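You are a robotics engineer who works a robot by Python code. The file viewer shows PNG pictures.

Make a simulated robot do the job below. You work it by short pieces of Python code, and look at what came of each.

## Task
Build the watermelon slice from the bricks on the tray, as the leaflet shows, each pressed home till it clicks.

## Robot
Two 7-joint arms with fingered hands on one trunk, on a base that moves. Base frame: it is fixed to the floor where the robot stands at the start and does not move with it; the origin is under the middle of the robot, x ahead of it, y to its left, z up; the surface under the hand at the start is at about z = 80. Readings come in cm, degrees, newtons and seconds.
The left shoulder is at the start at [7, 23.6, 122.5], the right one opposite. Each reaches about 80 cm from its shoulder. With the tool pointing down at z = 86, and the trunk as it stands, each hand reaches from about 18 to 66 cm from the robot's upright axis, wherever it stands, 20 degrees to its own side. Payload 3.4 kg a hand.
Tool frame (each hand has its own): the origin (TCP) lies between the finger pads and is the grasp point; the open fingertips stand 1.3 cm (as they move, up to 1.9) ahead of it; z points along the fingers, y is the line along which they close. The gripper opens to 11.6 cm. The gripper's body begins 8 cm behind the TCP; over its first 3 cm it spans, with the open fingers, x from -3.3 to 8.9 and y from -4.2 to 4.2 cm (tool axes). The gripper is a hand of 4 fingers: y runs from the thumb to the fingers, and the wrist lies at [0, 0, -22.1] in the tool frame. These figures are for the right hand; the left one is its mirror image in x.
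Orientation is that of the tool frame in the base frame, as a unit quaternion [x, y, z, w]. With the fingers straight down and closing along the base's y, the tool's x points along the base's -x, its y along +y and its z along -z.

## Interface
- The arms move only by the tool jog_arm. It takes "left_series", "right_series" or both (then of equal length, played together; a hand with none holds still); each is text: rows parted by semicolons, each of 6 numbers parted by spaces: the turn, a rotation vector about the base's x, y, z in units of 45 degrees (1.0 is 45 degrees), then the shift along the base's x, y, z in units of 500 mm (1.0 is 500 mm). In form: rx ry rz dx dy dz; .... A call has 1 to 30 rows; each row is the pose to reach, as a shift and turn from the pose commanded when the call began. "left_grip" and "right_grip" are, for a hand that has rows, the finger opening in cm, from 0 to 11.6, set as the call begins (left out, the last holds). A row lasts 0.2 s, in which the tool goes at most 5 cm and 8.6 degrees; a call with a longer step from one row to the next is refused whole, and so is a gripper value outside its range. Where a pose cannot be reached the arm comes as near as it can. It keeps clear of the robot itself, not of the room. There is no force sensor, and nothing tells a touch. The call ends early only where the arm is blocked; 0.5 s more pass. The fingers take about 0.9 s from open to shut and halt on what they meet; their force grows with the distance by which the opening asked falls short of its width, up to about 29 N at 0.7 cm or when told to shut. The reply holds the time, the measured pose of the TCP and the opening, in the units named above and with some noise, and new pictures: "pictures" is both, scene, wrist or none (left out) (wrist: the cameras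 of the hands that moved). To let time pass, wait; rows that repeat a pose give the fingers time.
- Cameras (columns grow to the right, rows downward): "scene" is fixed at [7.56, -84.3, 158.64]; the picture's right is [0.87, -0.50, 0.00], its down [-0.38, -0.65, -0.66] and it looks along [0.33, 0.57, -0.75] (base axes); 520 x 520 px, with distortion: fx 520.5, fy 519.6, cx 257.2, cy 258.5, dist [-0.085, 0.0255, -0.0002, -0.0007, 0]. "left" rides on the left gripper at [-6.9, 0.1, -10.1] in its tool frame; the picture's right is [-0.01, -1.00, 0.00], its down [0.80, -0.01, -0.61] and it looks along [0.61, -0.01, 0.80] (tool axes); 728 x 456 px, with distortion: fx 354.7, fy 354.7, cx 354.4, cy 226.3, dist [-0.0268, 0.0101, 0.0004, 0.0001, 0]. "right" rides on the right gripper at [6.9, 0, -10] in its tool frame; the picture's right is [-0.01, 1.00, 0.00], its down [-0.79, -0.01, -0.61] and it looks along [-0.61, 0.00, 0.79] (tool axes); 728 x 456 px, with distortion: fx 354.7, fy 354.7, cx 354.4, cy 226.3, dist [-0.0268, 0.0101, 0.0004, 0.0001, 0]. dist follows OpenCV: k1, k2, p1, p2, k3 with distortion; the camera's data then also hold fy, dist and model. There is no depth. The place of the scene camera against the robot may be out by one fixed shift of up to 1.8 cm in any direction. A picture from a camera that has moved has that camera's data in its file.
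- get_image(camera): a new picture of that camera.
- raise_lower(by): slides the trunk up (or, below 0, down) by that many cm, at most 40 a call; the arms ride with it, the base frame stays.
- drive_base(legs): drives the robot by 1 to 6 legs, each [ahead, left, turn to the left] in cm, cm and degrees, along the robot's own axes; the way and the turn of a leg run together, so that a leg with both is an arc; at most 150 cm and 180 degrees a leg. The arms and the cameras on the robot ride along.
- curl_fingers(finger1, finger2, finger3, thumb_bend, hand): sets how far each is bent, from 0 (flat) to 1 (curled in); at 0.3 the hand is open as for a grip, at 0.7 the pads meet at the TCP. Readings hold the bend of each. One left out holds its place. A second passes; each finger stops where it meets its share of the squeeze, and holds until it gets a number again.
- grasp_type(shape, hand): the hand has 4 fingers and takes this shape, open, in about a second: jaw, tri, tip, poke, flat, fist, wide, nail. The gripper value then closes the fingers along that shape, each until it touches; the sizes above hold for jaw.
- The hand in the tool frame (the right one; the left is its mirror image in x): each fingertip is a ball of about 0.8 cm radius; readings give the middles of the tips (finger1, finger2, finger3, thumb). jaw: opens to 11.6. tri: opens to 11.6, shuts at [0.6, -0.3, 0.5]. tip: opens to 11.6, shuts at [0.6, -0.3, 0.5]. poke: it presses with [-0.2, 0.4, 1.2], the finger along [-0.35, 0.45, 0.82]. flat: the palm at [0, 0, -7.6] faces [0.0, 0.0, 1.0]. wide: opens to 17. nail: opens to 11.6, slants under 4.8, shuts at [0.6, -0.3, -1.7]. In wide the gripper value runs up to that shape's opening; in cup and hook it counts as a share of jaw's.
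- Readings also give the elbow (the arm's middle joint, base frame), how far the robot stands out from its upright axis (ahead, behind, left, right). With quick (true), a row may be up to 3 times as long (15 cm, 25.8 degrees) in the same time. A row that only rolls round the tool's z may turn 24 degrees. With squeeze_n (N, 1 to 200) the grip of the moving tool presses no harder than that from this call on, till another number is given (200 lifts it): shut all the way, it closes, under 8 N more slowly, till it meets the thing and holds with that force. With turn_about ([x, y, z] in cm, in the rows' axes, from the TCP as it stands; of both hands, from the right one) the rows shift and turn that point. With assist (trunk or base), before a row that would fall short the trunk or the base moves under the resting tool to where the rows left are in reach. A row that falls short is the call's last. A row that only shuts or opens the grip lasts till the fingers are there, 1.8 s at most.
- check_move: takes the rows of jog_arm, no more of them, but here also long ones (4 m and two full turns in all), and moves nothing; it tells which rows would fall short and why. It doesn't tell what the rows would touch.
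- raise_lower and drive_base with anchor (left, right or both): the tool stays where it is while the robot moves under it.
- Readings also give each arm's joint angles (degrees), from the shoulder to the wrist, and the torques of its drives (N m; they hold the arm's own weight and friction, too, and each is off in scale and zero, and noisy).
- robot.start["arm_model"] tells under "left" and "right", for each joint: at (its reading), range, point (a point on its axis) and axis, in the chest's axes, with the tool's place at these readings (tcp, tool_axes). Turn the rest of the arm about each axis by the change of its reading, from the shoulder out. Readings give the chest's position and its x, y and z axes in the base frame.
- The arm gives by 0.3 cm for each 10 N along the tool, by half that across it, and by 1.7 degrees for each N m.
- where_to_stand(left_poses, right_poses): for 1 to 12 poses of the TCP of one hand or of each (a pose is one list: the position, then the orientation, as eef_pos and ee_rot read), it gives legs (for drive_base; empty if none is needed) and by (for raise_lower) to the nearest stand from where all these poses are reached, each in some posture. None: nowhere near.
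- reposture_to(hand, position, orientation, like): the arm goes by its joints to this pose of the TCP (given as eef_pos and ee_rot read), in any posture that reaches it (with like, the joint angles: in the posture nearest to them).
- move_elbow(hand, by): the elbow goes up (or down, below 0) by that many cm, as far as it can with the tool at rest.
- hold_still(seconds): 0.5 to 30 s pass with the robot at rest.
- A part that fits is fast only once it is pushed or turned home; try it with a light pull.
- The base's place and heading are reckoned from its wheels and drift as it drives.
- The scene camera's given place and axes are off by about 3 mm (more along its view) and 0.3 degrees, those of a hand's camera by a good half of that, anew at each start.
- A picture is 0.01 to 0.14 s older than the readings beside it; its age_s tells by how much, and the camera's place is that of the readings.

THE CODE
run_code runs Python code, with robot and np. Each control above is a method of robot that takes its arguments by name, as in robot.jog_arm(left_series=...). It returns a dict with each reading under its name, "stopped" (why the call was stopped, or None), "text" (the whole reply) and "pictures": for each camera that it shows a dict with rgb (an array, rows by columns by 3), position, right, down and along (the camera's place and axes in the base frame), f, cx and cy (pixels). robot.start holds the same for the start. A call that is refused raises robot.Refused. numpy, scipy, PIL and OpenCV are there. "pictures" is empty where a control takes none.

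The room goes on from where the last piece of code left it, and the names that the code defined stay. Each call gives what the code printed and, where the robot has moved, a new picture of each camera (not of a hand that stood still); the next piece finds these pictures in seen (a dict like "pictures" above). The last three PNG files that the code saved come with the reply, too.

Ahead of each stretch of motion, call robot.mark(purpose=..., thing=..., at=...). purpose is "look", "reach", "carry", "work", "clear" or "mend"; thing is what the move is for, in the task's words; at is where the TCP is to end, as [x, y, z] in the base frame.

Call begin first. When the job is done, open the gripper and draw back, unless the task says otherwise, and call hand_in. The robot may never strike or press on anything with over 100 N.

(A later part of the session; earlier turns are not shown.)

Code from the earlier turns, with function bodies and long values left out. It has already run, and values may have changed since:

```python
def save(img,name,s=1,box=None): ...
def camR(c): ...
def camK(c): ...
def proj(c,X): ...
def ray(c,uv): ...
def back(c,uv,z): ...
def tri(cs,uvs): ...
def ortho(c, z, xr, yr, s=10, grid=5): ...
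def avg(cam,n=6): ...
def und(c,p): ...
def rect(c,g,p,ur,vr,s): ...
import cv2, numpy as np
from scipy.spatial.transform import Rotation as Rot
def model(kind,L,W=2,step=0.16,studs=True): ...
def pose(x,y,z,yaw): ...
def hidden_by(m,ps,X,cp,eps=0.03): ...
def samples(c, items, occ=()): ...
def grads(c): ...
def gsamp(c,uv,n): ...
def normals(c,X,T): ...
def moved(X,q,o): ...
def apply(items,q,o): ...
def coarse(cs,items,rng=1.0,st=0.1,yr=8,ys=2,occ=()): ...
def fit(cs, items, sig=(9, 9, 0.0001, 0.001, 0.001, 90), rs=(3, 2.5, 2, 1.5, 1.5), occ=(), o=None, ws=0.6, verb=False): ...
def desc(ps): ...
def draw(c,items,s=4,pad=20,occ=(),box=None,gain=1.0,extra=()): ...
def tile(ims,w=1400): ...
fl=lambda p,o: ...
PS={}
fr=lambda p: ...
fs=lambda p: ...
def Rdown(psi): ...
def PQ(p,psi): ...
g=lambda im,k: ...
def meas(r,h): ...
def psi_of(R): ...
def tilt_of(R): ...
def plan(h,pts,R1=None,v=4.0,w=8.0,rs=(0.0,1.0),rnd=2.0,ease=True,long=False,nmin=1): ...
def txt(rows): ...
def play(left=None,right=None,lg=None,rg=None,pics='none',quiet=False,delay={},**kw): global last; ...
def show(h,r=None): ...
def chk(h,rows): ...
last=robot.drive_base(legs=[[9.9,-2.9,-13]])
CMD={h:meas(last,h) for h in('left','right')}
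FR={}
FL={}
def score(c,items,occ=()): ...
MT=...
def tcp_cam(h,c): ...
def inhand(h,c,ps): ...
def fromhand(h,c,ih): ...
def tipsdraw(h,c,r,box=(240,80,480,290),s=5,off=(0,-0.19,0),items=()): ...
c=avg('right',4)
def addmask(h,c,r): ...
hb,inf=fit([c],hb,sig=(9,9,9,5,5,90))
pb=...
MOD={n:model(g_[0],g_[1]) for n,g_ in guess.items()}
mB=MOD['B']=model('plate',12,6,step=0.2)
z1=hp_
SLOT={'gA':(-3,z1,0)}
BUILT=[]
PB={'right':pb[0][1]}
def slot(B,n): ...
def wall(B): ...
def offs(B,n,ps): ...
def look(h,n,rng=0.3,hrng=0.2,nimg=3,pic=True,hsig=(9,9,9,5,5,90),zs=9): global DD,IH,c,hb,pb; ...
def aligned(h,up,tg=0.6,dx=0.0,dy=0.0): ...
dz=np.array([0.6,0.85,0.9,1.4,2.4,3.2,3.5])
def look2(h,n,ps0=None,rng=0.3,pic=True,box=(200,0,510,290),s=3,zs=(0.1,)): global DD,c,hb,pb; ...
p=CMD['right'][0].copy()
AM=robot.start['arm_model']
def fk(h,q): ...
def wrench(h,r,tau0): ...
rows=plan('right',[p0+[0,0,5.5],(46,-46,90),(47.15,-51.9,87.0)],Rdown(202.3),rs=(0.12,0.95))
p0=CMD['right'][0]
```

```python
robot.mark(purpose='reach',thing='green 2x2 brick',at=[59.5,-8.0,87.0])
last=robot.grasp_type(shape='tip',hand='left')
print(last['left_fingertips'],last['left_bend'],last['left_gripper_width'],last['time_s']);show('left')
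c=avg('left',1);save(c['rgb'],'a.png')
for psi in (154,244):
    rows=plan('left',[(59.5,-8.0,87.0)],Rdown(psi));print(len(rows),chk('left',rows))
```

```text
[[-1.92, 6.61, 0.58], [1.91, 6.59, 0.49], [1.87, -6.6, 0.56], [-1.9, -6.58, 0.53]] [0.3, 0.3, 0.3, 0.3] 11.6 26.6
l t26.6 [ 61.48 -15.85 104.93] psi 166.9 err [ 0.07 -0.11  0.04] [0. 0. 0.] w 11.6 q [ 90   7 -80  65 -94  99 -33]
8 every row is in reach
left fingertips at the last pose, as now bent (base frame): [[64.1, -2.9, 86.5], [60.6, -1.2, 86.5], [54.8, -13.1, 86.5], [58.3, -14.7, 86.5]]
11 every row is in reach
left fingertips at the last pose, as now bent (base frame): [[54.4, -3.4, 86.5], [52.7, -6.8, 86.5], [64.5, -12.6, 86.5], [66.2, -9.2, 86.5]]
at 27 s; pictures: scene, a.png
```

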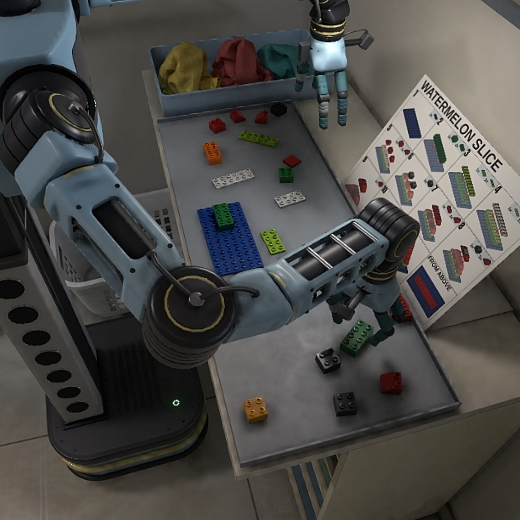

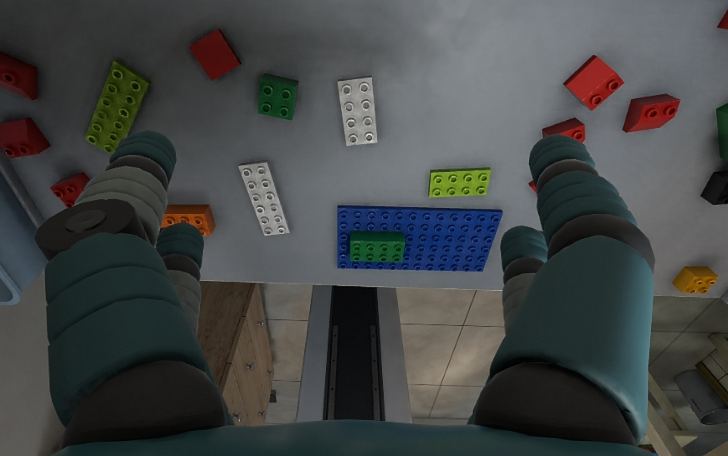

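```python
play(left=plan('left',[(59.5,-8.0,87.0)],Rdown(244)),lg=5.4)
print(last['left_fingertips'],last['left_bend'],last['left_joint torques'])
c=avg('left',3)
it=coarse([c],[(MOD['g2'],FL['g2'])],rng=0.7,yr=4,ys=2);it,inf=fit([c],it,sig=(9,9,9,1e-3,1e-3,90));print(desc(it[0][1]),inf,tcp_cam('left',c)[0]-CMD['left'][0])
save(tipsdraw('left',c,last,box=(100,40,620,330),s=2.5,off=(0,0,0),items=it),'a.png')
```

```text
l t30.0 [59.5  -7.91 86.96] psi 243.6 err [ 0.    0.09 -0.04] [ 0.32 -0.07 -0.4 ] w 5.43 q [  70   24  -87   82 -108   83   46]
[[-1.93, 3.54, 0.43], [1.86, 3.44, 0.38], [1.9, -3.56, 0.43], [-1.87, -3.5, 0.45]] [0.52, 0.52, 0.52, 0.51] [11.71, 0.39, 6.55, -0.62, 0.17, 0.34, -0.08]
[ 59.48  -8.26  80.85 -25.62  -0.     0.  ] {'n': 215, 'good': 0.65, 'rms': 0.32, 'sd': array([0.01 , 0.017, 0.041, 0.001, 0.001, 0.275]), 'q': array([ 0.052,  0.123,  0.455,  0.   , -0.   ,  0.305])} [-0.05387899  0.20589217  0.12136729]
at 30 s; pictures: scene, left, a.png
```

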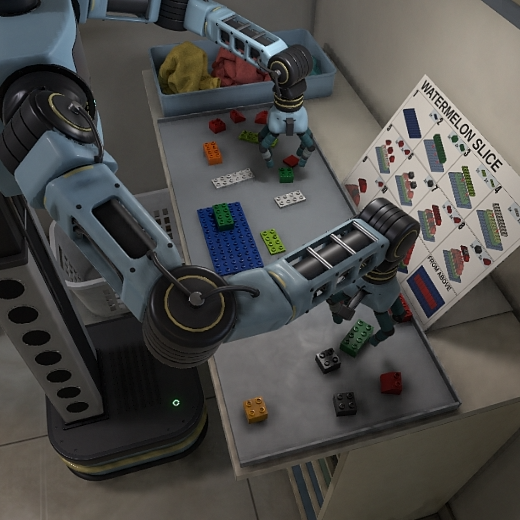

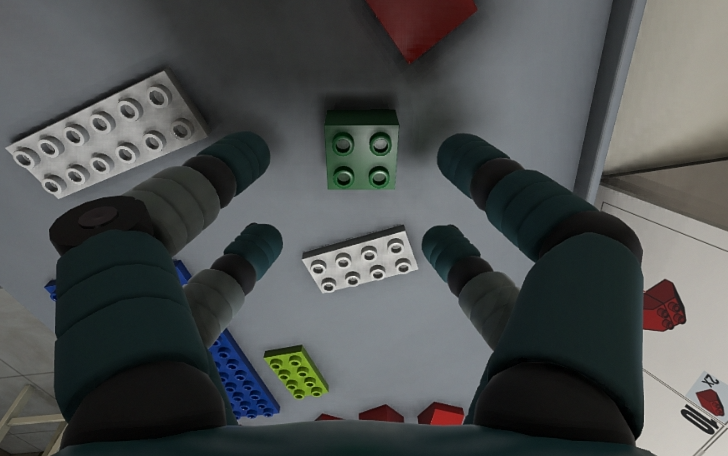

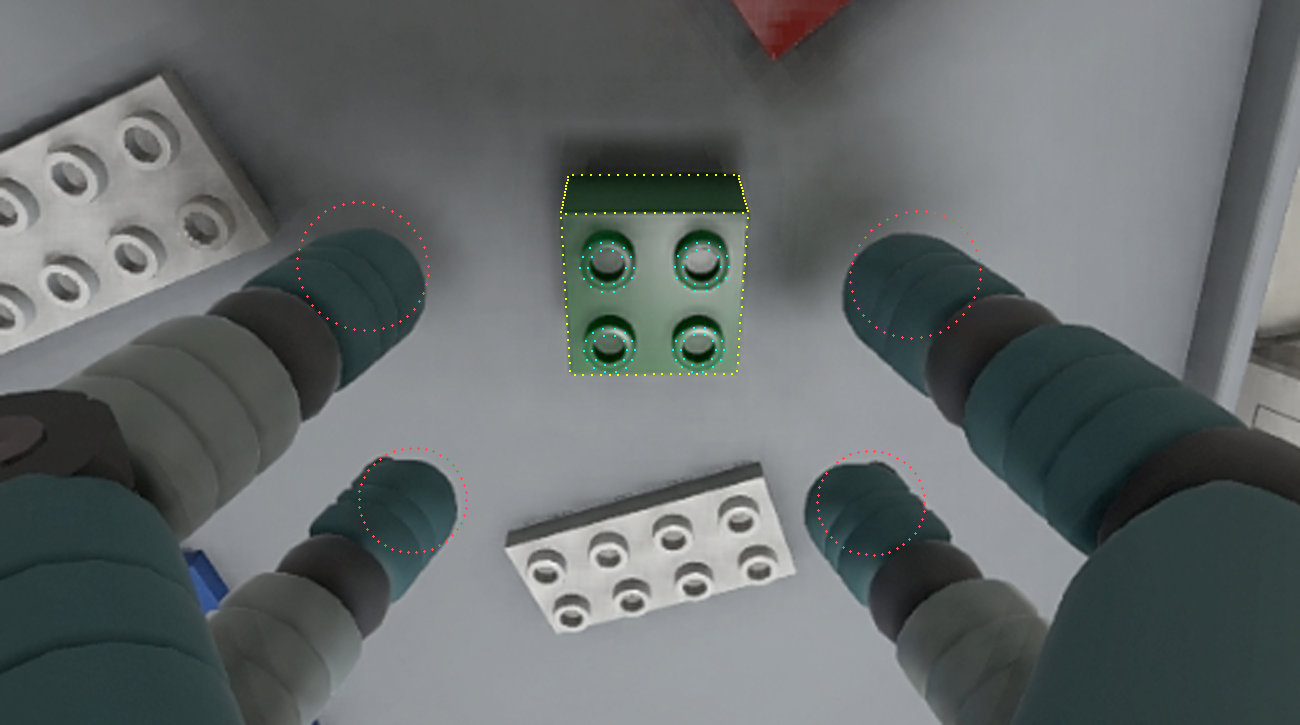

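```python
CORR={'right':np.array([0.0,-0.19,0.30]),'left':np.array([0.0,0.10,-0.22])}
MT0=dict(MT);MT={h:(MT0[h][0]-CORR[h],MT0[h][1]) for h in MT0};OFF={'right':np.zeros(3),'left':np.zeros(3)}
avg0=avg
def avg(cam,n=3):
    c=avg0(cam,n)
    if cam in CORR: c['position']=c['position']-camR(c).T@MT[cam][1]@CORR[cam]
    return c
ZT=80.58
for n in PS:
    s=[F[n] for F in(FR,FL) if n in F] or [PS[n]]
    if n in('g2','t','w4','l6','w6','s7','s8'): s=[FL[n]]
    PS[n]=(s[0][0],np.r_[np.mean([q[1][:2] for q in s],0),ZT])
PS['or']=pose(48.6,7.6,ZT,-100);MOD['or']=model('brick',4);PS['ye']=pose(24.9,-54,ZT,0);MOD['ye']=model('brick',2)
GONE={'gA'}
def fdist(n,xy):
    R,t=PS[n];m=MOD[n];d=np.abs((np.r_[xy,ZT]-t)@R)[:2]-np.array([m['L'],m['W']])*0.8
    return np.linalg.norm(np.maximum(d,0))+min(d.max(),0)
def clear(p,psi,op,skip,op2=None,side=0):
    R=Rdown(psi);out=[]
    for x in(1.9,-1.9):
        o=op if(op2 is None or x*side>0) else op2
        for y in(1,-1):
            q=(np.array(p)+R@[x,y*(o/2+0.9),0])[:2]
            d=min((fdist(n,q)-0.95,n) for n in PS if n not in GONE and n!=skip);out.append((round(float(d[0]),1),d[1]))
    return out
def locate(h,n,rng=0.6,pic=False):
    global c,it
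    c=avg(h,3);addmask(h,c,last)
    it=coarse([c],[(MOD[n],PS[n])],rng=rng,yr=4,ys=1);it,inf=fit([c],it,sig=(9,9,9,1e-3,1e-3,90));z=it[0][1][1][2]
    it,inf=fit([c],it,sig=(9,9,9,1e-3,1e-3,90),rs=(1.5,));PS[n]=it[0][1]
    pt,Rt=tcp_cam(h,c);print(n,desc(PS[n])[:4],inf['good'],'cam-cmd',(pt-CMD[h][0]).round(2),'dpsi %.2f'%((psi_of(Rt)-psi_of(CMD[h][1])+180)%360-180))
    if pic: save(draw(c,it,s=4,gain=1.4,pad=30),'a.png')
def grasp_pose(h,n,dx,zt,psi0,px=0.0):
    # dx: tool x of the gripping pair (0: all four); zt: height of the tip centres over the part's underside; px: pinch point along the part
    R,t=PS[n];y=desc(PS[n])[3];per=90 if(MOD[n]['L']==2 and MOD[n]['kind']!='slope') else 180
    psi=y+per*np.round((psi0-y)/per);Rg=Rdown(psi)
    p=t+R@[px,0,0]+[0,0,zt+0.48]-Rg@[dx,0,0]
    pt,Rt=tcp_cam(h,c);pc,Rc=CMD[h]
    return p,psi,p-(pt-pc),Rg@Rt.T@Rc
locate('left','g2')
p,psi,pc,Rc=grasp_pose('left','g2',1.9,1.35,244);print(p,psi,clear(p,psi,5.4,'g2'))
```

```text
g2 [ 59.57  -8.31  80.63 -25.62] 0.64 cam-cmd [-0.05  0.21  0.12] dpsi -0.41
[60.38728561 -6.59199432 82.4642292 ] 244.38 [(3.0, 'w6'), (3.4, 't'), (3.3, 't'), (0.3, 't')]
at 30 s; pictures: none, as the robot has not moved
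```

```python
play(left=plan('left',[pc],Rc,v=2.5),squeeze_n=14)
tau0=last['left_joint torques']
last=robot.curl_fingers(hand='left',finger2=0.7,finger3=0.7);show('left')
print(last['left_fingertips'],last['left_bend'],wrench('left',last,tau0))
c=avg('left',3);addmask('left',c,last)
it=coarse([c],[(MOD['g2'],PS['g2'])],rng=0.4,yr=4,ys=1);it,inf=fit([c],it,sig=(9,9,9,5,5,90));print(desc(it[0][1]),inf)
IH=inhand('left',c,it[0][1]);print(IH[1])
save(tipsdraw('left',c,last,box=(220,100,500,300),s=4,off=(0,0,0),items=it),'a.png')
```

```text
l t31.4 [60.31 -6.85 82.38] psi 244.5 err [-0.13 -0.05  0.04] [ 0.09 -0.21 -0.27] w 5.4 q [  66   24  -88   77 -110   78   44]
l t32.9 [60.4  -6.84 82.53] psi 244.5 err [-0.04 -0.04  0.19] [-0.07 -0.17 -0.27] w 5.51 q [  66   24  -88   77 -110   78   43]
[[-1.93, 3.54, 0.43], [1.91, 1.95, 0.73], [1.94, -1.95, 0.69], [-1.87, -3.5, 0.45]] [0.52, 0.61, 0.61, 0.51] (array([ 0.8, -0.3,  3.3]), array([0.05, 0.  , 0.01]))
[ 59.48  -8.26  80.5  -25.98  -0.01  -0.15] {'n': 163, 'good': 0.65, 'rms': 0.31, 'sd': array([0.018, 0.025, 0.03 , 0.375, 0.502, 0.39 ]), 'q': array([-0.086, -0.058, -0.137, -0.136,  0.057,  0.634])}
[1.87897045 0.06100856 2.02775019]
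at 33 s; pictures: scene, left, a.png
```

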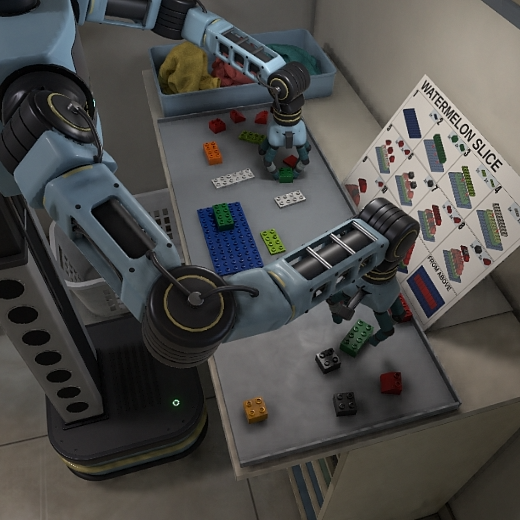

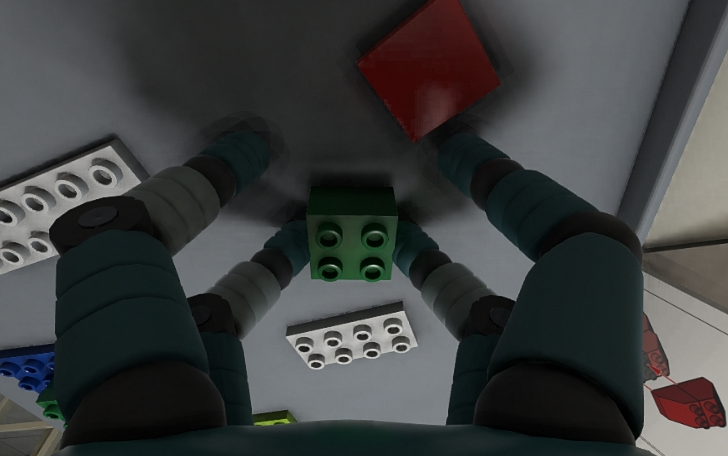

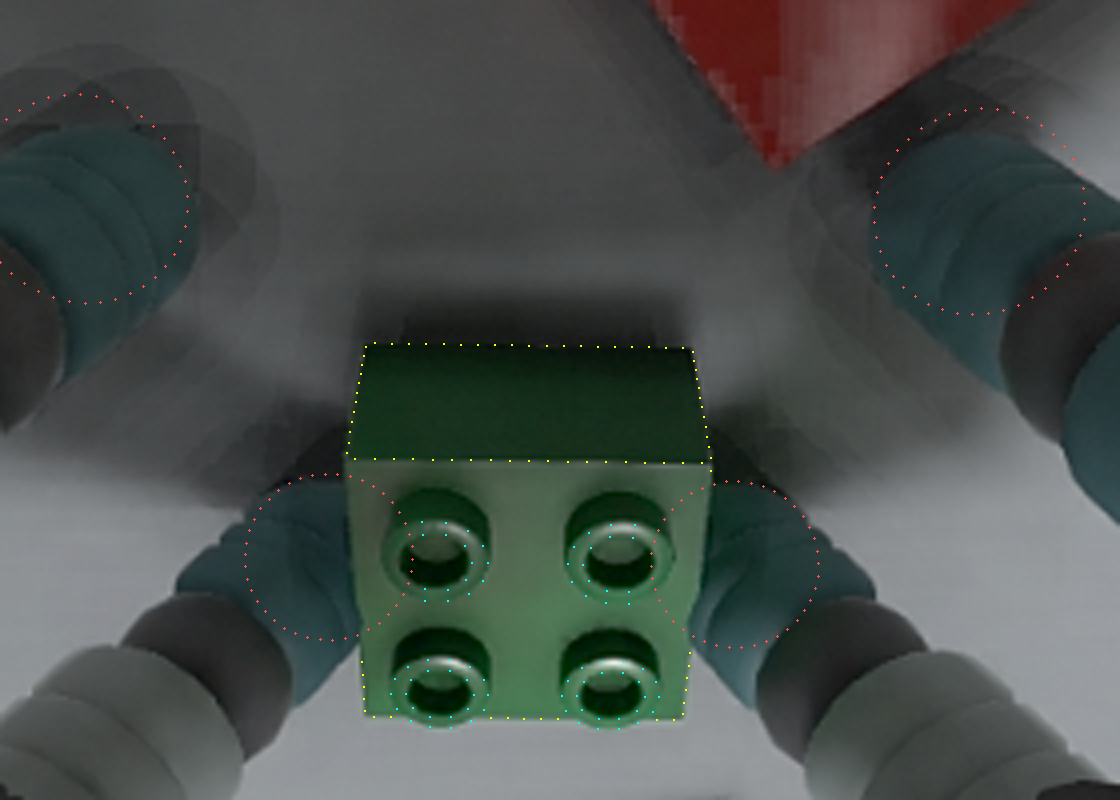

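```python
PB={h:pose(39.44,-18.38,80.6,-105.0) for h in('left','right')}
BIAS={'left':np.array([-0.05,0.0,0.08]),'right':np.array([-0.05,0.0,0.13])}
def place_pose(h,n,up,dx=0.0,psi0=255,level=True):
    B=PB[h];Rs,ts=slot(B,n);Rs=Rot.from_euler('z',desc((Rs,ts))[3],degrees=True).as_matrix()
    ks=(0,) if MOD[n]['kind']=='slope' else((0,90,180,270) if MOD[n]['L']==2 else(0,180))
    Rt=max((Rs@Rot.from_euler('z',k,degrees=True).as_matrix()@IH[0].T for k in ks),key=lambda q:np.trace(Rdown(psi0).T@q))
    if level: Rt=Rdown(psi_of(Rt))
    return ts+B[0]@[dx,0,up]-Rt@IH[1]-BIAS[h],Rt
def carry(h,n,up,dx=0.0,zsafe=None,psi0=255,long=False,dry=False,v=3.5):
    p1,R1_=place_pose(h,n,up,dx,psi0);p0=CMD[h][0]
    top=max([0.64]+[SLOT[k][1]+MOD[k]['H'] for k in BUILT])+0.45
    zs=zsafe or max(ZT+top+IH[1][2]+1.4,p0[2]+4.0,p1[2]+1.5)
    d=p1-p0;d[2]=0;u=d/np.linalg.norm(d)
    pts=[np.r_[p0[:2],p0[2]+3.2],np.r_[(p0+u*min(4,np.linalg.norm(d)/3))[:2],zs+0.3],np.r_[(p1-u*1.2)[:2],zs+0.3],np.r_[p1[:2],zs-0.7],p1]
    L=np.cumsum(np.linalg.norm(np.diff([p0]+pts,axis=0),axis=1))
    rows=plan(h,pts,R1_,rs=(2.5/L[-1],L[-3]/L[-1]),v=v,rnd=1.6,long=long)
    t=chk(h,rows).split('\n')[0]
    if dry or 'every row' not in t: print(len(rows),t,p1,psi_of(R1_));return rows
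    robot.mark(purpose='carry',thing=NAME[n],at=p1.round(1).tolist());play(**{h:rows});return rows
NAME={'gA':'green 2x4 brick','gB':'second green 2x4 brick','g2':'green 2x2 brick','l4':'lime 2x4 plate','l6':'lime 2x6 plate','w4':'white 2x4 plate','w6':'white 2x6 plate','r2':'red 2x2 brick','r4':'red 2x4 brick','t':'red 2x2 tile'}
NAME.update({k:'black 2x2 brick' for k in('k1','k2','k3')});NAME.update({'s%d'%i:'red slope brick' for i in range(1,9)})
carry('left','g2',1.0,dx=0.4)
print(last['left_fingertips'],last['left_joint torques'])
look('left','g2',rng=0.5)
```

```text
l t35.7 [ 39.9  -17.    84.37] psi 255.4 err [-0.01 -0.04  0.18] [ 0.3  -0.2  -0.27] w 5.51 q [  62    8  -94   99 -119   88   91]
[[-1.93, 3.54, 0.43], [1.95, 1.93, 0.67], [1.93, -1.76, 0.73], [-1.87, -3.5, 0.45]] [7.89, -1.25, 5.62, 0.22, 0.12, 0.37, -0.16]
 held [1.89 0.04 2.16] 0.24 | plate [  39.29  -18.45   80.53 -104.26   -0.09    0.07] 0.36 1303 | OFF along,across,up [0.108 0.123 0.965] rot [ 0.54  0.28 -0.23] | cam-cmd [-0.01  0.19  0.11]
at 36 s; pictures: scene, left, a.png
```

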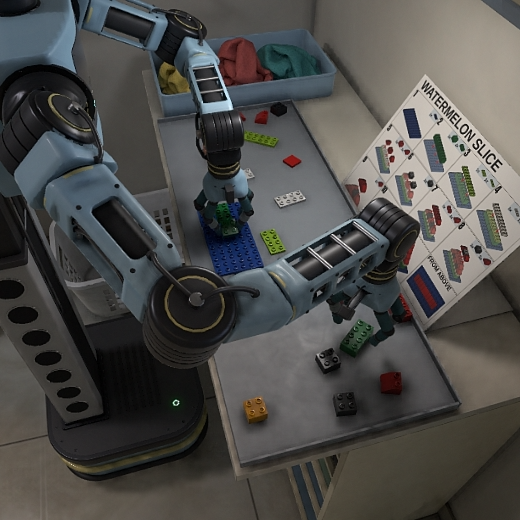

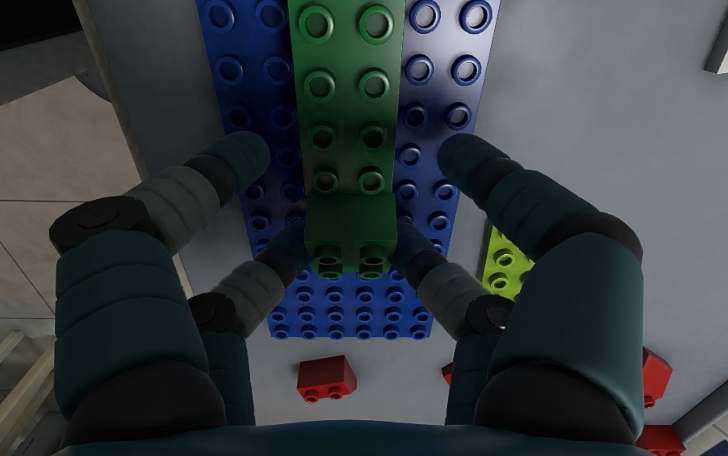

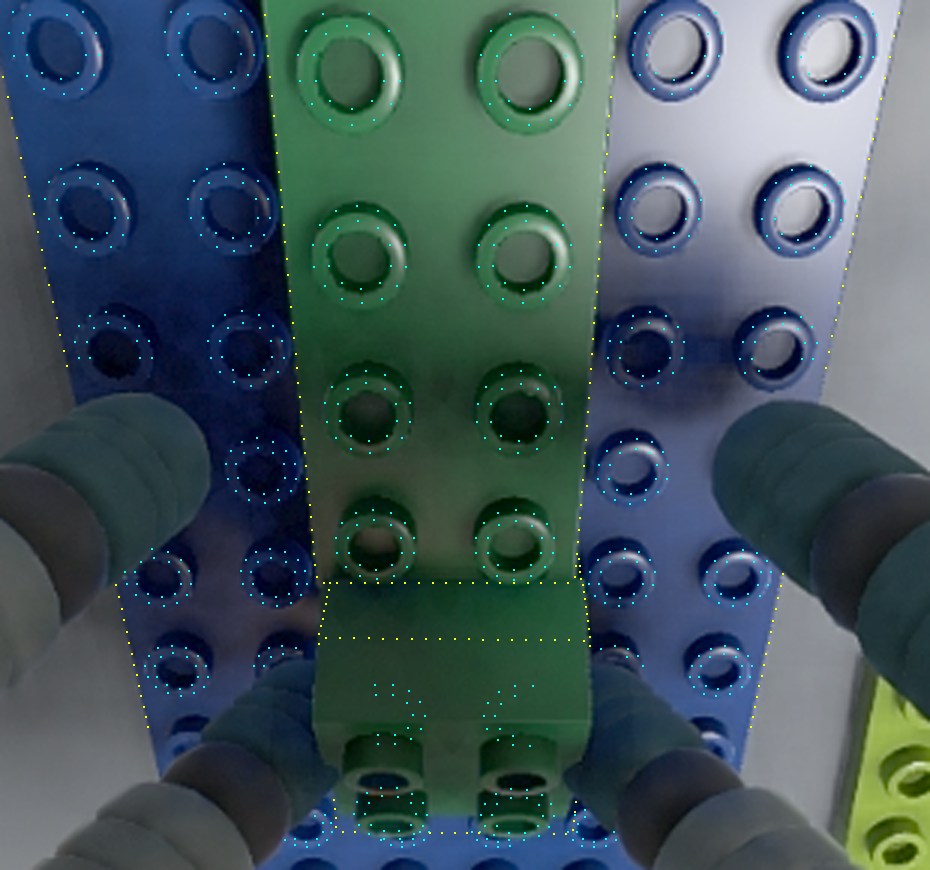

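```python
def refit_held(h,n,piv,angs=range(-40,41,5),occ=()):
    pt,Rt=tcp_cam(h,c);best=None;o=pt+Rt@piv
    for a in angs:
        b=apply([(MOD[n],fromhand(h,c,IH))],np.r_[0,0,0,np.radians(a)*Rt[:,1]],o)
        b=coarse([c],b,rng=0.3,st=0.06,yr=0,ys=1,occ=occ);b,i1=fit([c],b,sig=(9,9,.3,8,8,9),occ=occ)
        if best is None or i1['good']*i1['n']>best[1]['good']*best[1]['n']: best=(b,i1,a)
    return best
c['mask'][200:290,305:400]=False
hb,i1,a=refit_held('left','g2',np.array([1.9,0,0.7]),occ=pb[1:]);print(a,i1)
DD=offs(PB['left'],'g2',hb[0][1]);print(DD,inhand('left',c,hb[0][1])[1])
R,t=hb[0][1];Bs=slot(PB['left'],'g2')
V=np.array([[x,y,z] for x in(-1.575,1.575) for y in(-1.575,1.575) for z in(0,1.92)])
print((((V@R.T+t)-Bs[1])@Bs[0]).round(2))
save(draw(c,pb+hb,s=7,box=(270,150,430,300),gain=1.9),'a.png')
```

```text
-20 {'n': 191, 'good': 0.48, 'rms': 0.37, 'sd': array([0.017, 0.038, 0.038, 0.393, 0.467, 0.329]), 'q': array([ 0.04 ,  0.343,  0.299,  5.985, -1.079,  0.374])}
(array([-0.42547131,  0.09579569,  1.35793597]), array([ 0.12099723, 26.34820791, -0.06116779])) [1.35902783 0.07183073 1.76659708]
[[ 0.98 -1.48  0.66]
 [ 1.84 -1.48  2.38]
 [-1.84 -1.48  2.05]
 [-0.99 -1.48  3.77]
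 [ 0.99  1.67  0.66]
 [ 1.84  1.67  2.38]
 [-1.83  1.67  2.06]
 [-0.98  1.67  3.78]]
at 36 s; pictures: a.png
```

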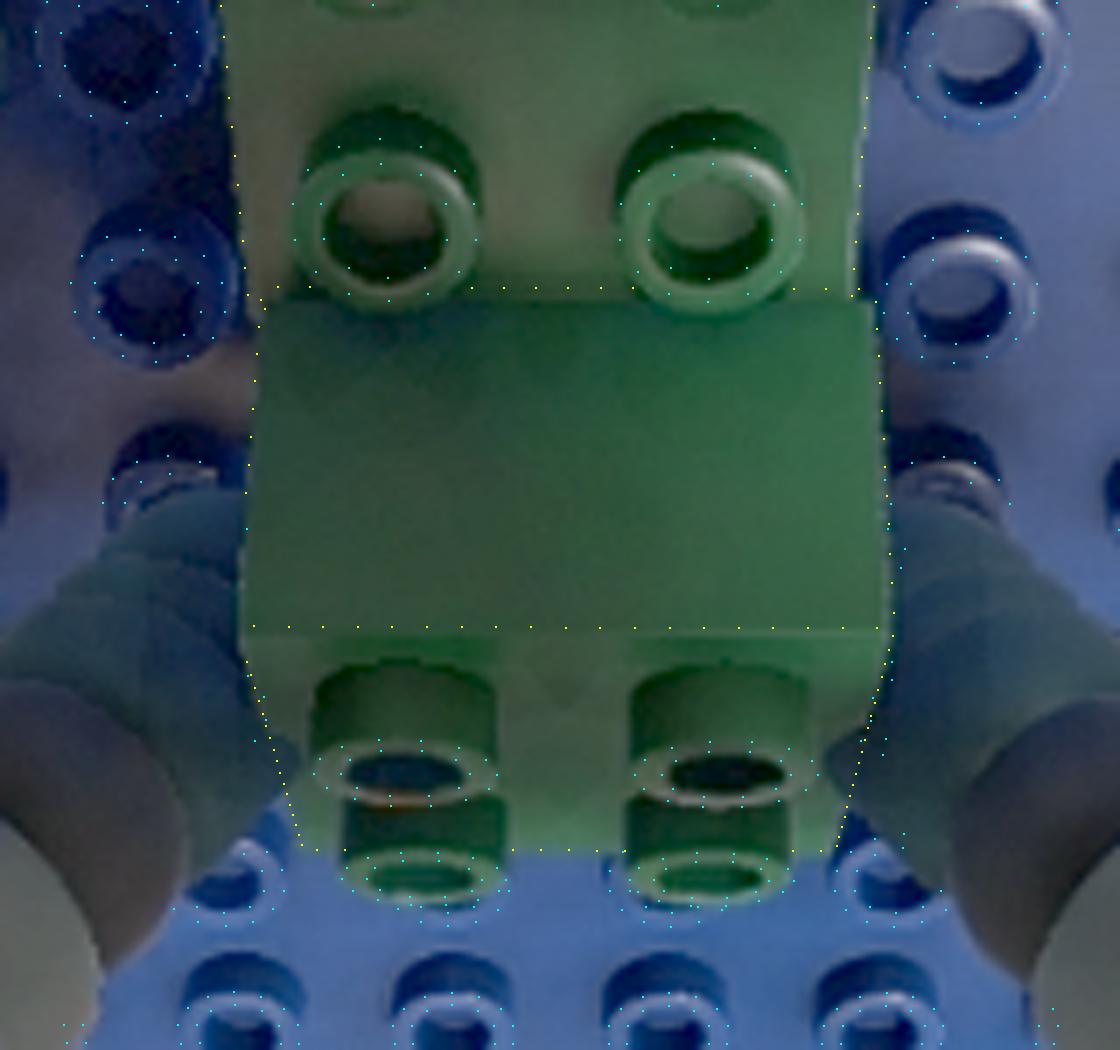

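```python
IH=inhand('left',c,hb[0][1])
robot.mark(purpose='mend',thing='green 2x2 brick',at=(CMD['left'][0]+[0,-0.6,0]).round(1).tolist())
B=PB['left'][0];p0=CMD['left'][0]
play(left=plan('left',[p0+B@[0.05,-0.03,0.2],p0+B@[0.6,-0.1,0.2],p0+B@[0.6,-0.1,-0.05]],v=0.3,ease=False,rnd=0.2))
def look(h,n,rng=0.3,hrng=0.2,nimg=3,pic=True,hsig=(9,9,9,5,5,90),zs=9,box=(230,0,490,310),s=3,piv=None):
    global c,hb,pb,IH,DD
    c=avg(h,nimg);addmask(h,c,last)
    hb=[(MOD[n],fromhand(h,c,IH))]
    pb=coarse([c],wall(PB[h]),rng=rng,st=0.06,yr=1,ys=0.5,occ=hb)
    pb,i2=fit([c],pb,sig=(9,9,zs,.15,.15,90),occ=hb,o=slot(PB[h],n)[1]);PB[h]=pb[0][1]
    if piv is not None: hb,i1,a=refit_held(h,n,np.array(piv),occ=pb[1:])
    else:
        if hrng: hb=coarse([c],hb,rng=hrng,st=0.05,yr=2,ys=1,occ=pb[1:])
        hb,i1=fit([c],hb,sig=hsig,occ=pb[1:])
    IH=inhand(h,c,hb[0][1]);DD=offs(PB[h],n,hb[0][1])
    print(' held',IH[1].round(2),i1['good'],i1['n'],'| plate',desc(PB[h]),i2['good'],'| OFF',DD[0].round(2),'rot',DD[1].round(1),'| cam-cmd',(tcp_cam(h,c)[0]-CMD[h][0]).round(2))
    if pic: save(draw(c,pb+hb,s=s,box=box,gain=1.7),'a.png')
def corners(h,n):
    R,t=hb[0][1];Bs=slot(PB[h],n);a=MOD[n]['L']*.8-.025
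    V=np.array([[x,0,0] for x in(-a,a)]);return (((V@R.T+t)-Bs[1])@PB[h][0]).round(2)
look('left','g2',box=(270,130,430,300),s=5);print(corners('left','g2'),last['left_joint torques'])
```

```text
l t36.9 [ 39.56 -17.36  84.14] psi 255.4 err [-0.11  0.16  0.  ] [ 0.3  -0.2  -0.27] w 5.51 q [  62    7  -94   98 -119   88   91]
 held [1.38 0.08 1.83] 0.54 144 | plate [  39.17  -18.51   80.58 -104.26    0.05    0.05] 0.45 | OFF [-0.01 -0.1   1.14] rot [-0.1 21.  -0.2] | cam-cmd [-0.17  0.34  0.06]
[[-0.01 -1.67  1.15]
 [-0.    1.48  1.14]] [8.06, -1.73, 6.04, 0.23, 0.1, 0.19, -0.14]
at 37 s; pictures: scene, left, a.png
```

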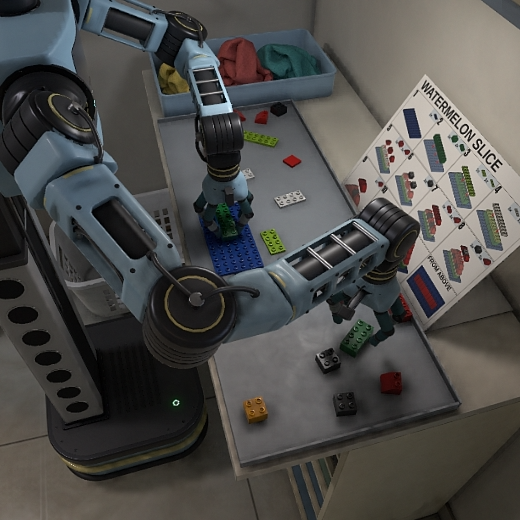

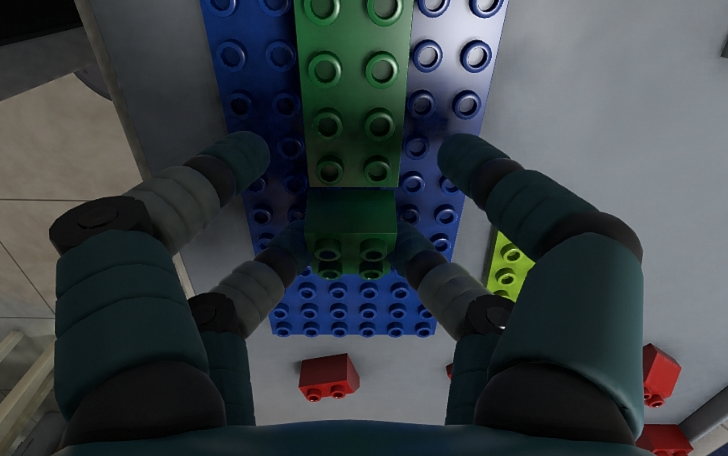

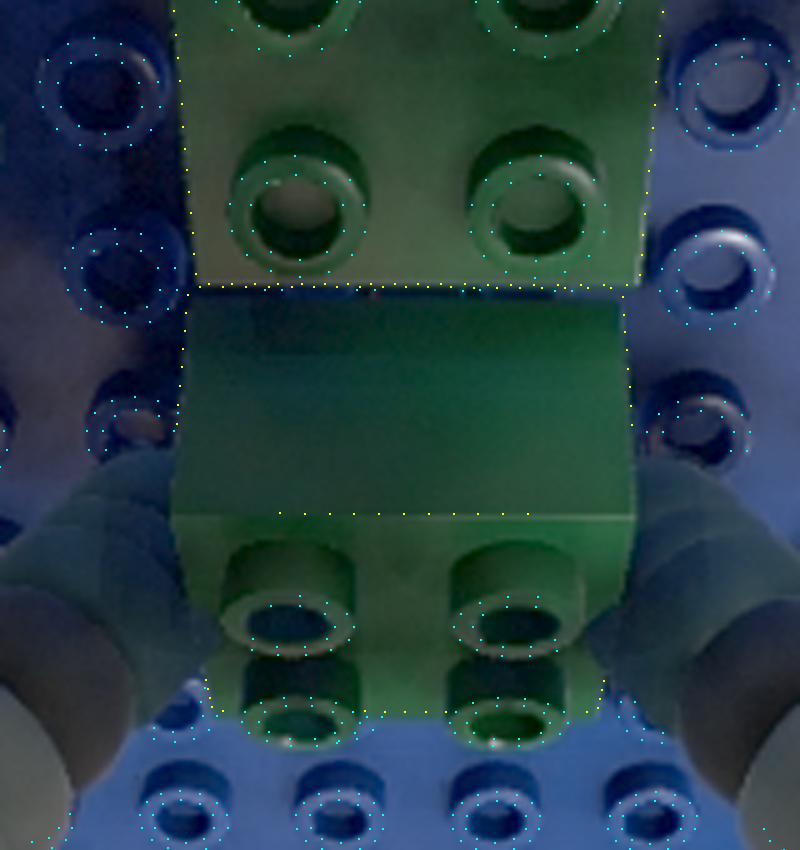

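```python
B=PB['left'][0];p0=CMD['left'][0];tau0=last['left_joint torques']
play(left=plan('left',[p0+B@[0.1,0.1,-0.25],p0+B@[-0.15,0.1,-0.45],p0+B@[-0.5,0.1,-0.8]],v=0.2,ease=False,rnd=0.1))
look('left','g2',box=(270,130,430,300),s=5,piv=(1.92,0,0.7));print(wrench('left',last,tau0))
```

```text
l t38.6 [ 39.78 -16.92  83.57] psi 255.4 err [-0.11  0.14  0.23] [ 0.07 -0.09 -0.27] w 5.51 q [  61    8  -94   98 -120   87   91]
 held [1.74 0.04 2.19] 0.59 124 | plate [  39.13  -18.39   80.55 -104.32    0.01    0.09] 0.45 | OFF [-0.05  0.01  0.23] rot [ 0.1  8.2 -0.1] | cam-cmd [-0.26  0.4   0.27]
(array([0.6, 1.4, 5.4]), array([-0.19,  0.  , -0.02]))
at 39 s; pictures: scene, left, a.png
```

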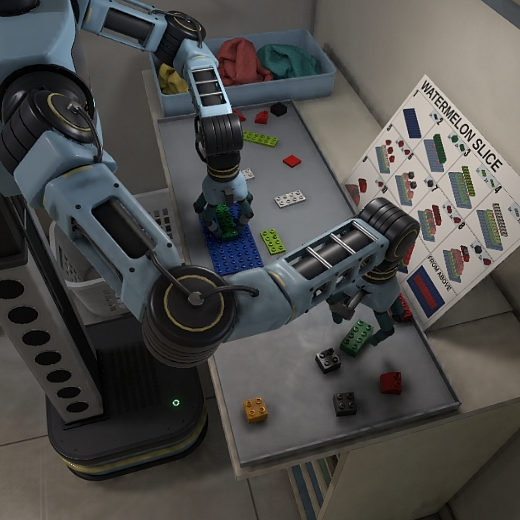

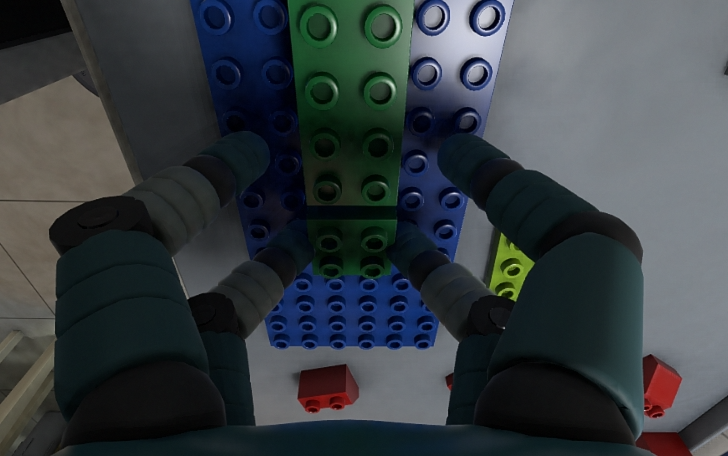

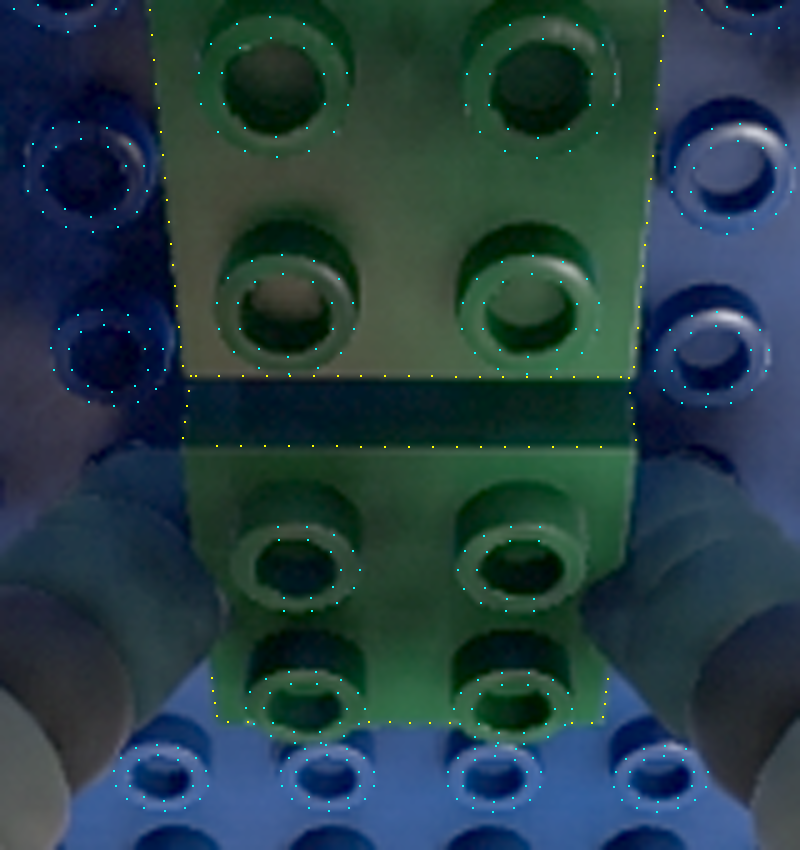

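```python
B=PB['left'][0];p0=CMD['left'][0]
robot.mark(purpose='work',thing='green 2x2 brick',at=(p0+[0,0.2,-0.3]).round(1).tolist())
play(left=plan('left',[p0+B@[-0.2,0,-0.25],p0+B@[-0.2,0,-0.8]],v=0.2,ease=False,rnd=0.1))
look('left','g2',box=(270,130,430,300),s=5,piv=(1.92,0,0.7));print(wrench('left',last,tau0),last['left_fingertips'])
```

```text
l t40.0 [ 39.87 -16.69  83.2 ] psi 255.7 err [-0.07  0.17  0.66] [0.09 0.07 0.07] w 5.59 q [  61    8  -94   98 -120   86   90]
 held [3.03 0.08 1.92] 0.36 113 | plate [  39.1   -18.33   80.48 -104.41    0.09    0.02] 0.42 | OFF [ 0.96 -0.01  0.04] rot [ -0.8 -29.2   0.1] | cam-cmd [-0.25  0.51  0.55]
(array([ 1. ,  5.4, 16. ]), array([-0.1 ,  0.05,  0.01])) [[-1.93, 3.54, 0.43], [1.95, 1.93, 0.67], [1.84, -1.83, 0.58], [-1.79, -3.6, 0.47]]
at 40 s; pictures: scene, left, a.png
```

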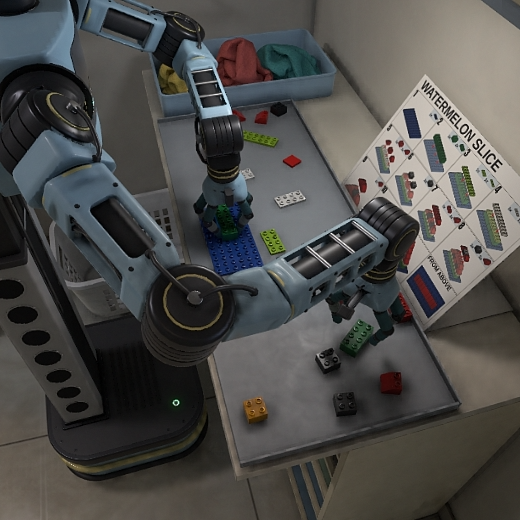

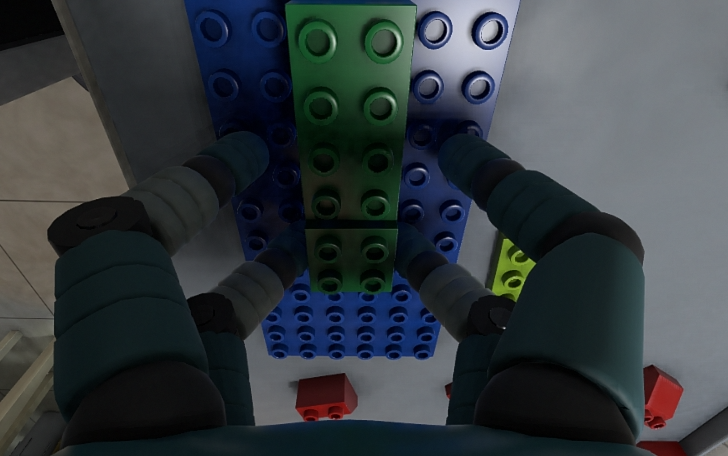

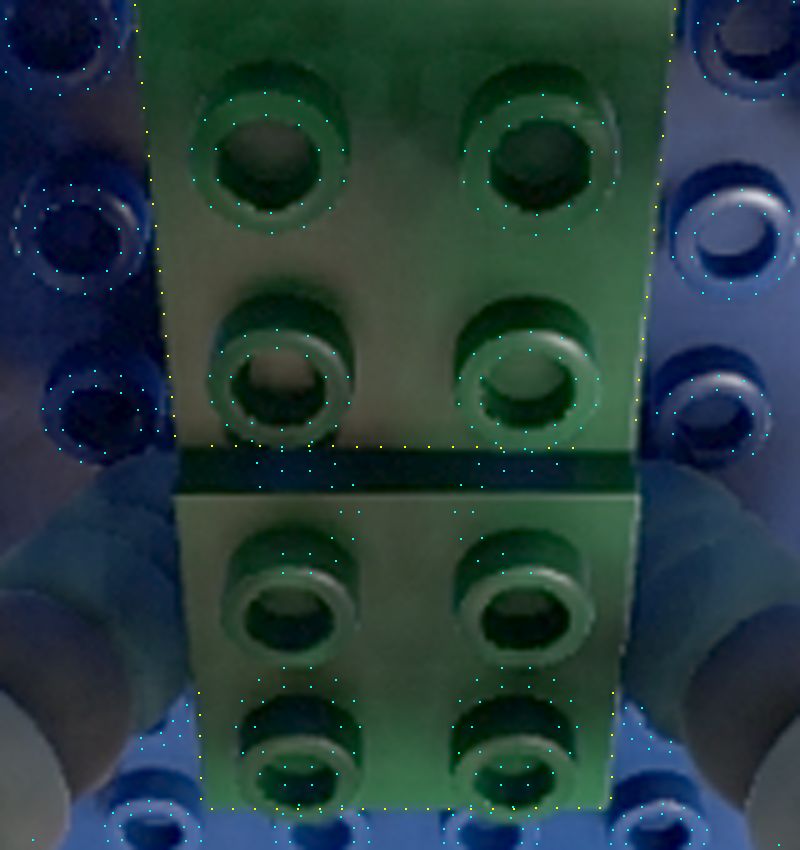

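```python
def nomask(c,items,grow=2):
    d=dict(c);M=np.zeros(c['rgb'].shape[:2],np.uint8)
    for m,(R,t) in items: cv2.fillConvexPoly(M,cv2.convexHull(proj(c,m['P']@R.T+t).astype(np.int32)),1)
    M=cv2.dilate(M,np.ones((2*grow+1,2*grow+1),np.uint8));d['mask']=c['mask']&(M==0);return d
def seatfit(h,n,zs=(0,0.25,0.5),ps=(0,),occ=None):
    global hb,DD,IH
    R,t=slot(PB[h],n);res=[];occ=[(MOD[k],slot(PB[h],k)) for k in BUILT if k!=n]
    for z in zs:
        for a in ps:
            b=[(MOD[n],(Rot.from_rotvec(np.radians(a)*PB[h][0][:,1]).as_matrix()@R,t+[0,0,z]))]
            b,i1=fit([nomask(c,b) if HOLD else c],b,sig=(.2,.2,1,5,5,5),rs=(3,2.5,2,1.5,1.5),occ=occ);res.append((i1['good'],b,i1))
    res.sort(key=lambda r:-r[0])
    for r in res[:2]:
        d=offs(PB[h],n,r[1][0][1]);print('  seat',r[0],r[2]['n'],d[0].round(2),d[1].round(1))
    hb=res[0][1];DD=offs(PB[h],n,hb[0][1]);IH=inhand(h,c,hb[0][1])
HOLD=True
seatfit('left','g2',ps=(-4,0,4));print(IH[1])
save(draw(c,pb+hb,s=5,box=(270,150,430,310),gain=1.7),'a.png')
```

```text
seat 0.56 171 [-0.02  0.01  0.41] [-0.9  0.9 -0.2]
  seat 0.55 171 [-0.01  0.    0.4 ] [-0.9  0.9 -0.2]
[2.05594594 0.06847553 1.55871517]
at 40 s; pictures: a.png
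```

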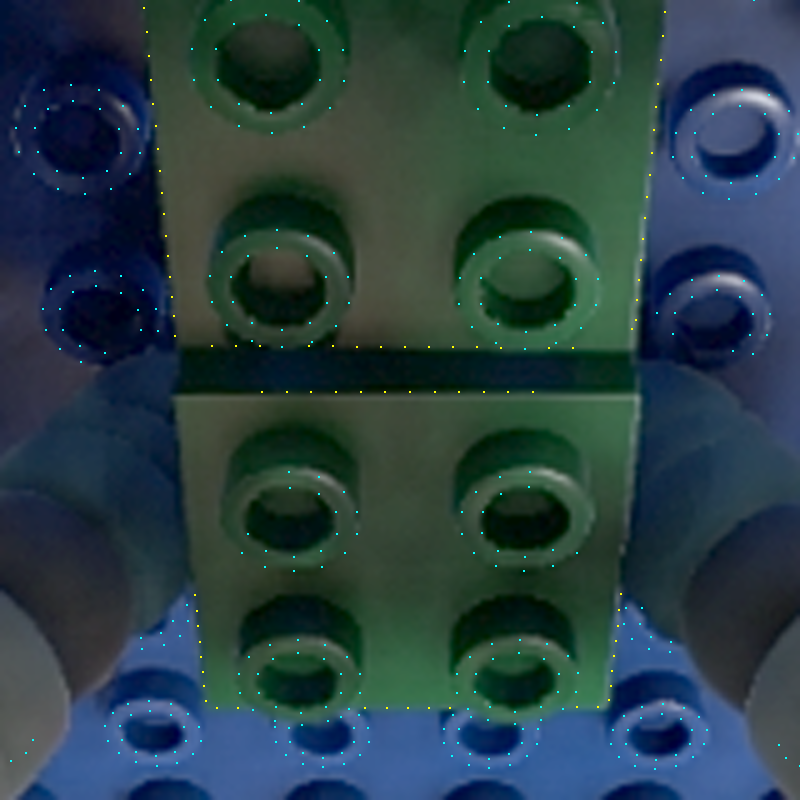

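```python
dz=np.array([0.4,0.55,0.6,1.2,2.2,3.0,3.35]);rows=np.zeros((len(dz),6));rows[:,5]=dz/50
play(left=rows,lg=5.0,squeeze_n=14)
HOLD=False
def lookseat(h,n,rng=0.3,pic=True,box=(230,0,490,310),s=3,zs=(0,0.25,0.5),ps=(0,),z0=0.2):
    global c,pb
    c=avg(h,3);addmask(h,c,last)
    W=lambda B:[(mB,B)]+[(MOD[k],slot(B,k)) for k in BUILT if k!=n]
    oc=lambda B:[(MOD[n],(slot(B,n)[0],slot(B,n)[1]+[0,0,z0]))]
    pb=coarse([c],W(PB[h]),rng=rng,st=0.06,yr=1,ys=0.5,occ=oc(PB[h]))
    pb,i2=fit([c],pb,sig=(9,9,9,.15,.15,90),occ=oc(pb[0][1]),o=slot(PB[h],n)[1]);PB[h]=pb[0][1]
    print(' plate',desc(PB[h]),i2['good'],'cam-cmd',(tcp_cam(h,c)[0]-CMD[h][0]).round(2))
    seatfit(h,n,zs,ps);print('  in tool',IH[1].round(2))
    if pic: save(draw(c,pb+hb,s=s,box=box,gain=1.7),'a.png')
lookseat('left','g2')
last=robot.curl_fingers(hand='left',finger2=0.7,finger3=0.7);show('left');print(last['left_fingertips'],last['left_joint torques'])
```

```text
l t41.9 [ 39.88 -16.79  85.9 ] psi 255.6 err [-0.06  0.07  0.01] [ 0.16 -0.02 -0.02] w 4.98 q [  63    9  -92  101 -118   89   92]
 plate [  39.19  -18.46   80.7  -104.3     0.03    0.09] 0.47 cam-cmd [-0.15  0.29  0.15]
  seat 0.6 176 [ 0.02 -0.02  0.4 ] [-3.5  0.2 -0.7]
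  seat 0.43 180 [0.02 0.07 0.36] [-0.3  0.2 -0.9]
  in tool [2.01 0.13 4.29]
l t43.2 [ 39.89 -16.8   85.89] psi 255.6 err [-0.05  0.06  0.  ] [ 0.16 -0.02 -0.02] w 5.01 q [  63    9  -92  101 -117   89   92]
[[-1.88, 3.23, 0.36], [1.94, 1.86, 0.66], [1.89, -1.75, 0.64], [-1.81, -3.28, 0.38]] [8.56, -1.78, 6.18, -0.01, 0.14, 0.24, -0.13]
at 43 s; pictures: scene, left, a.png
```

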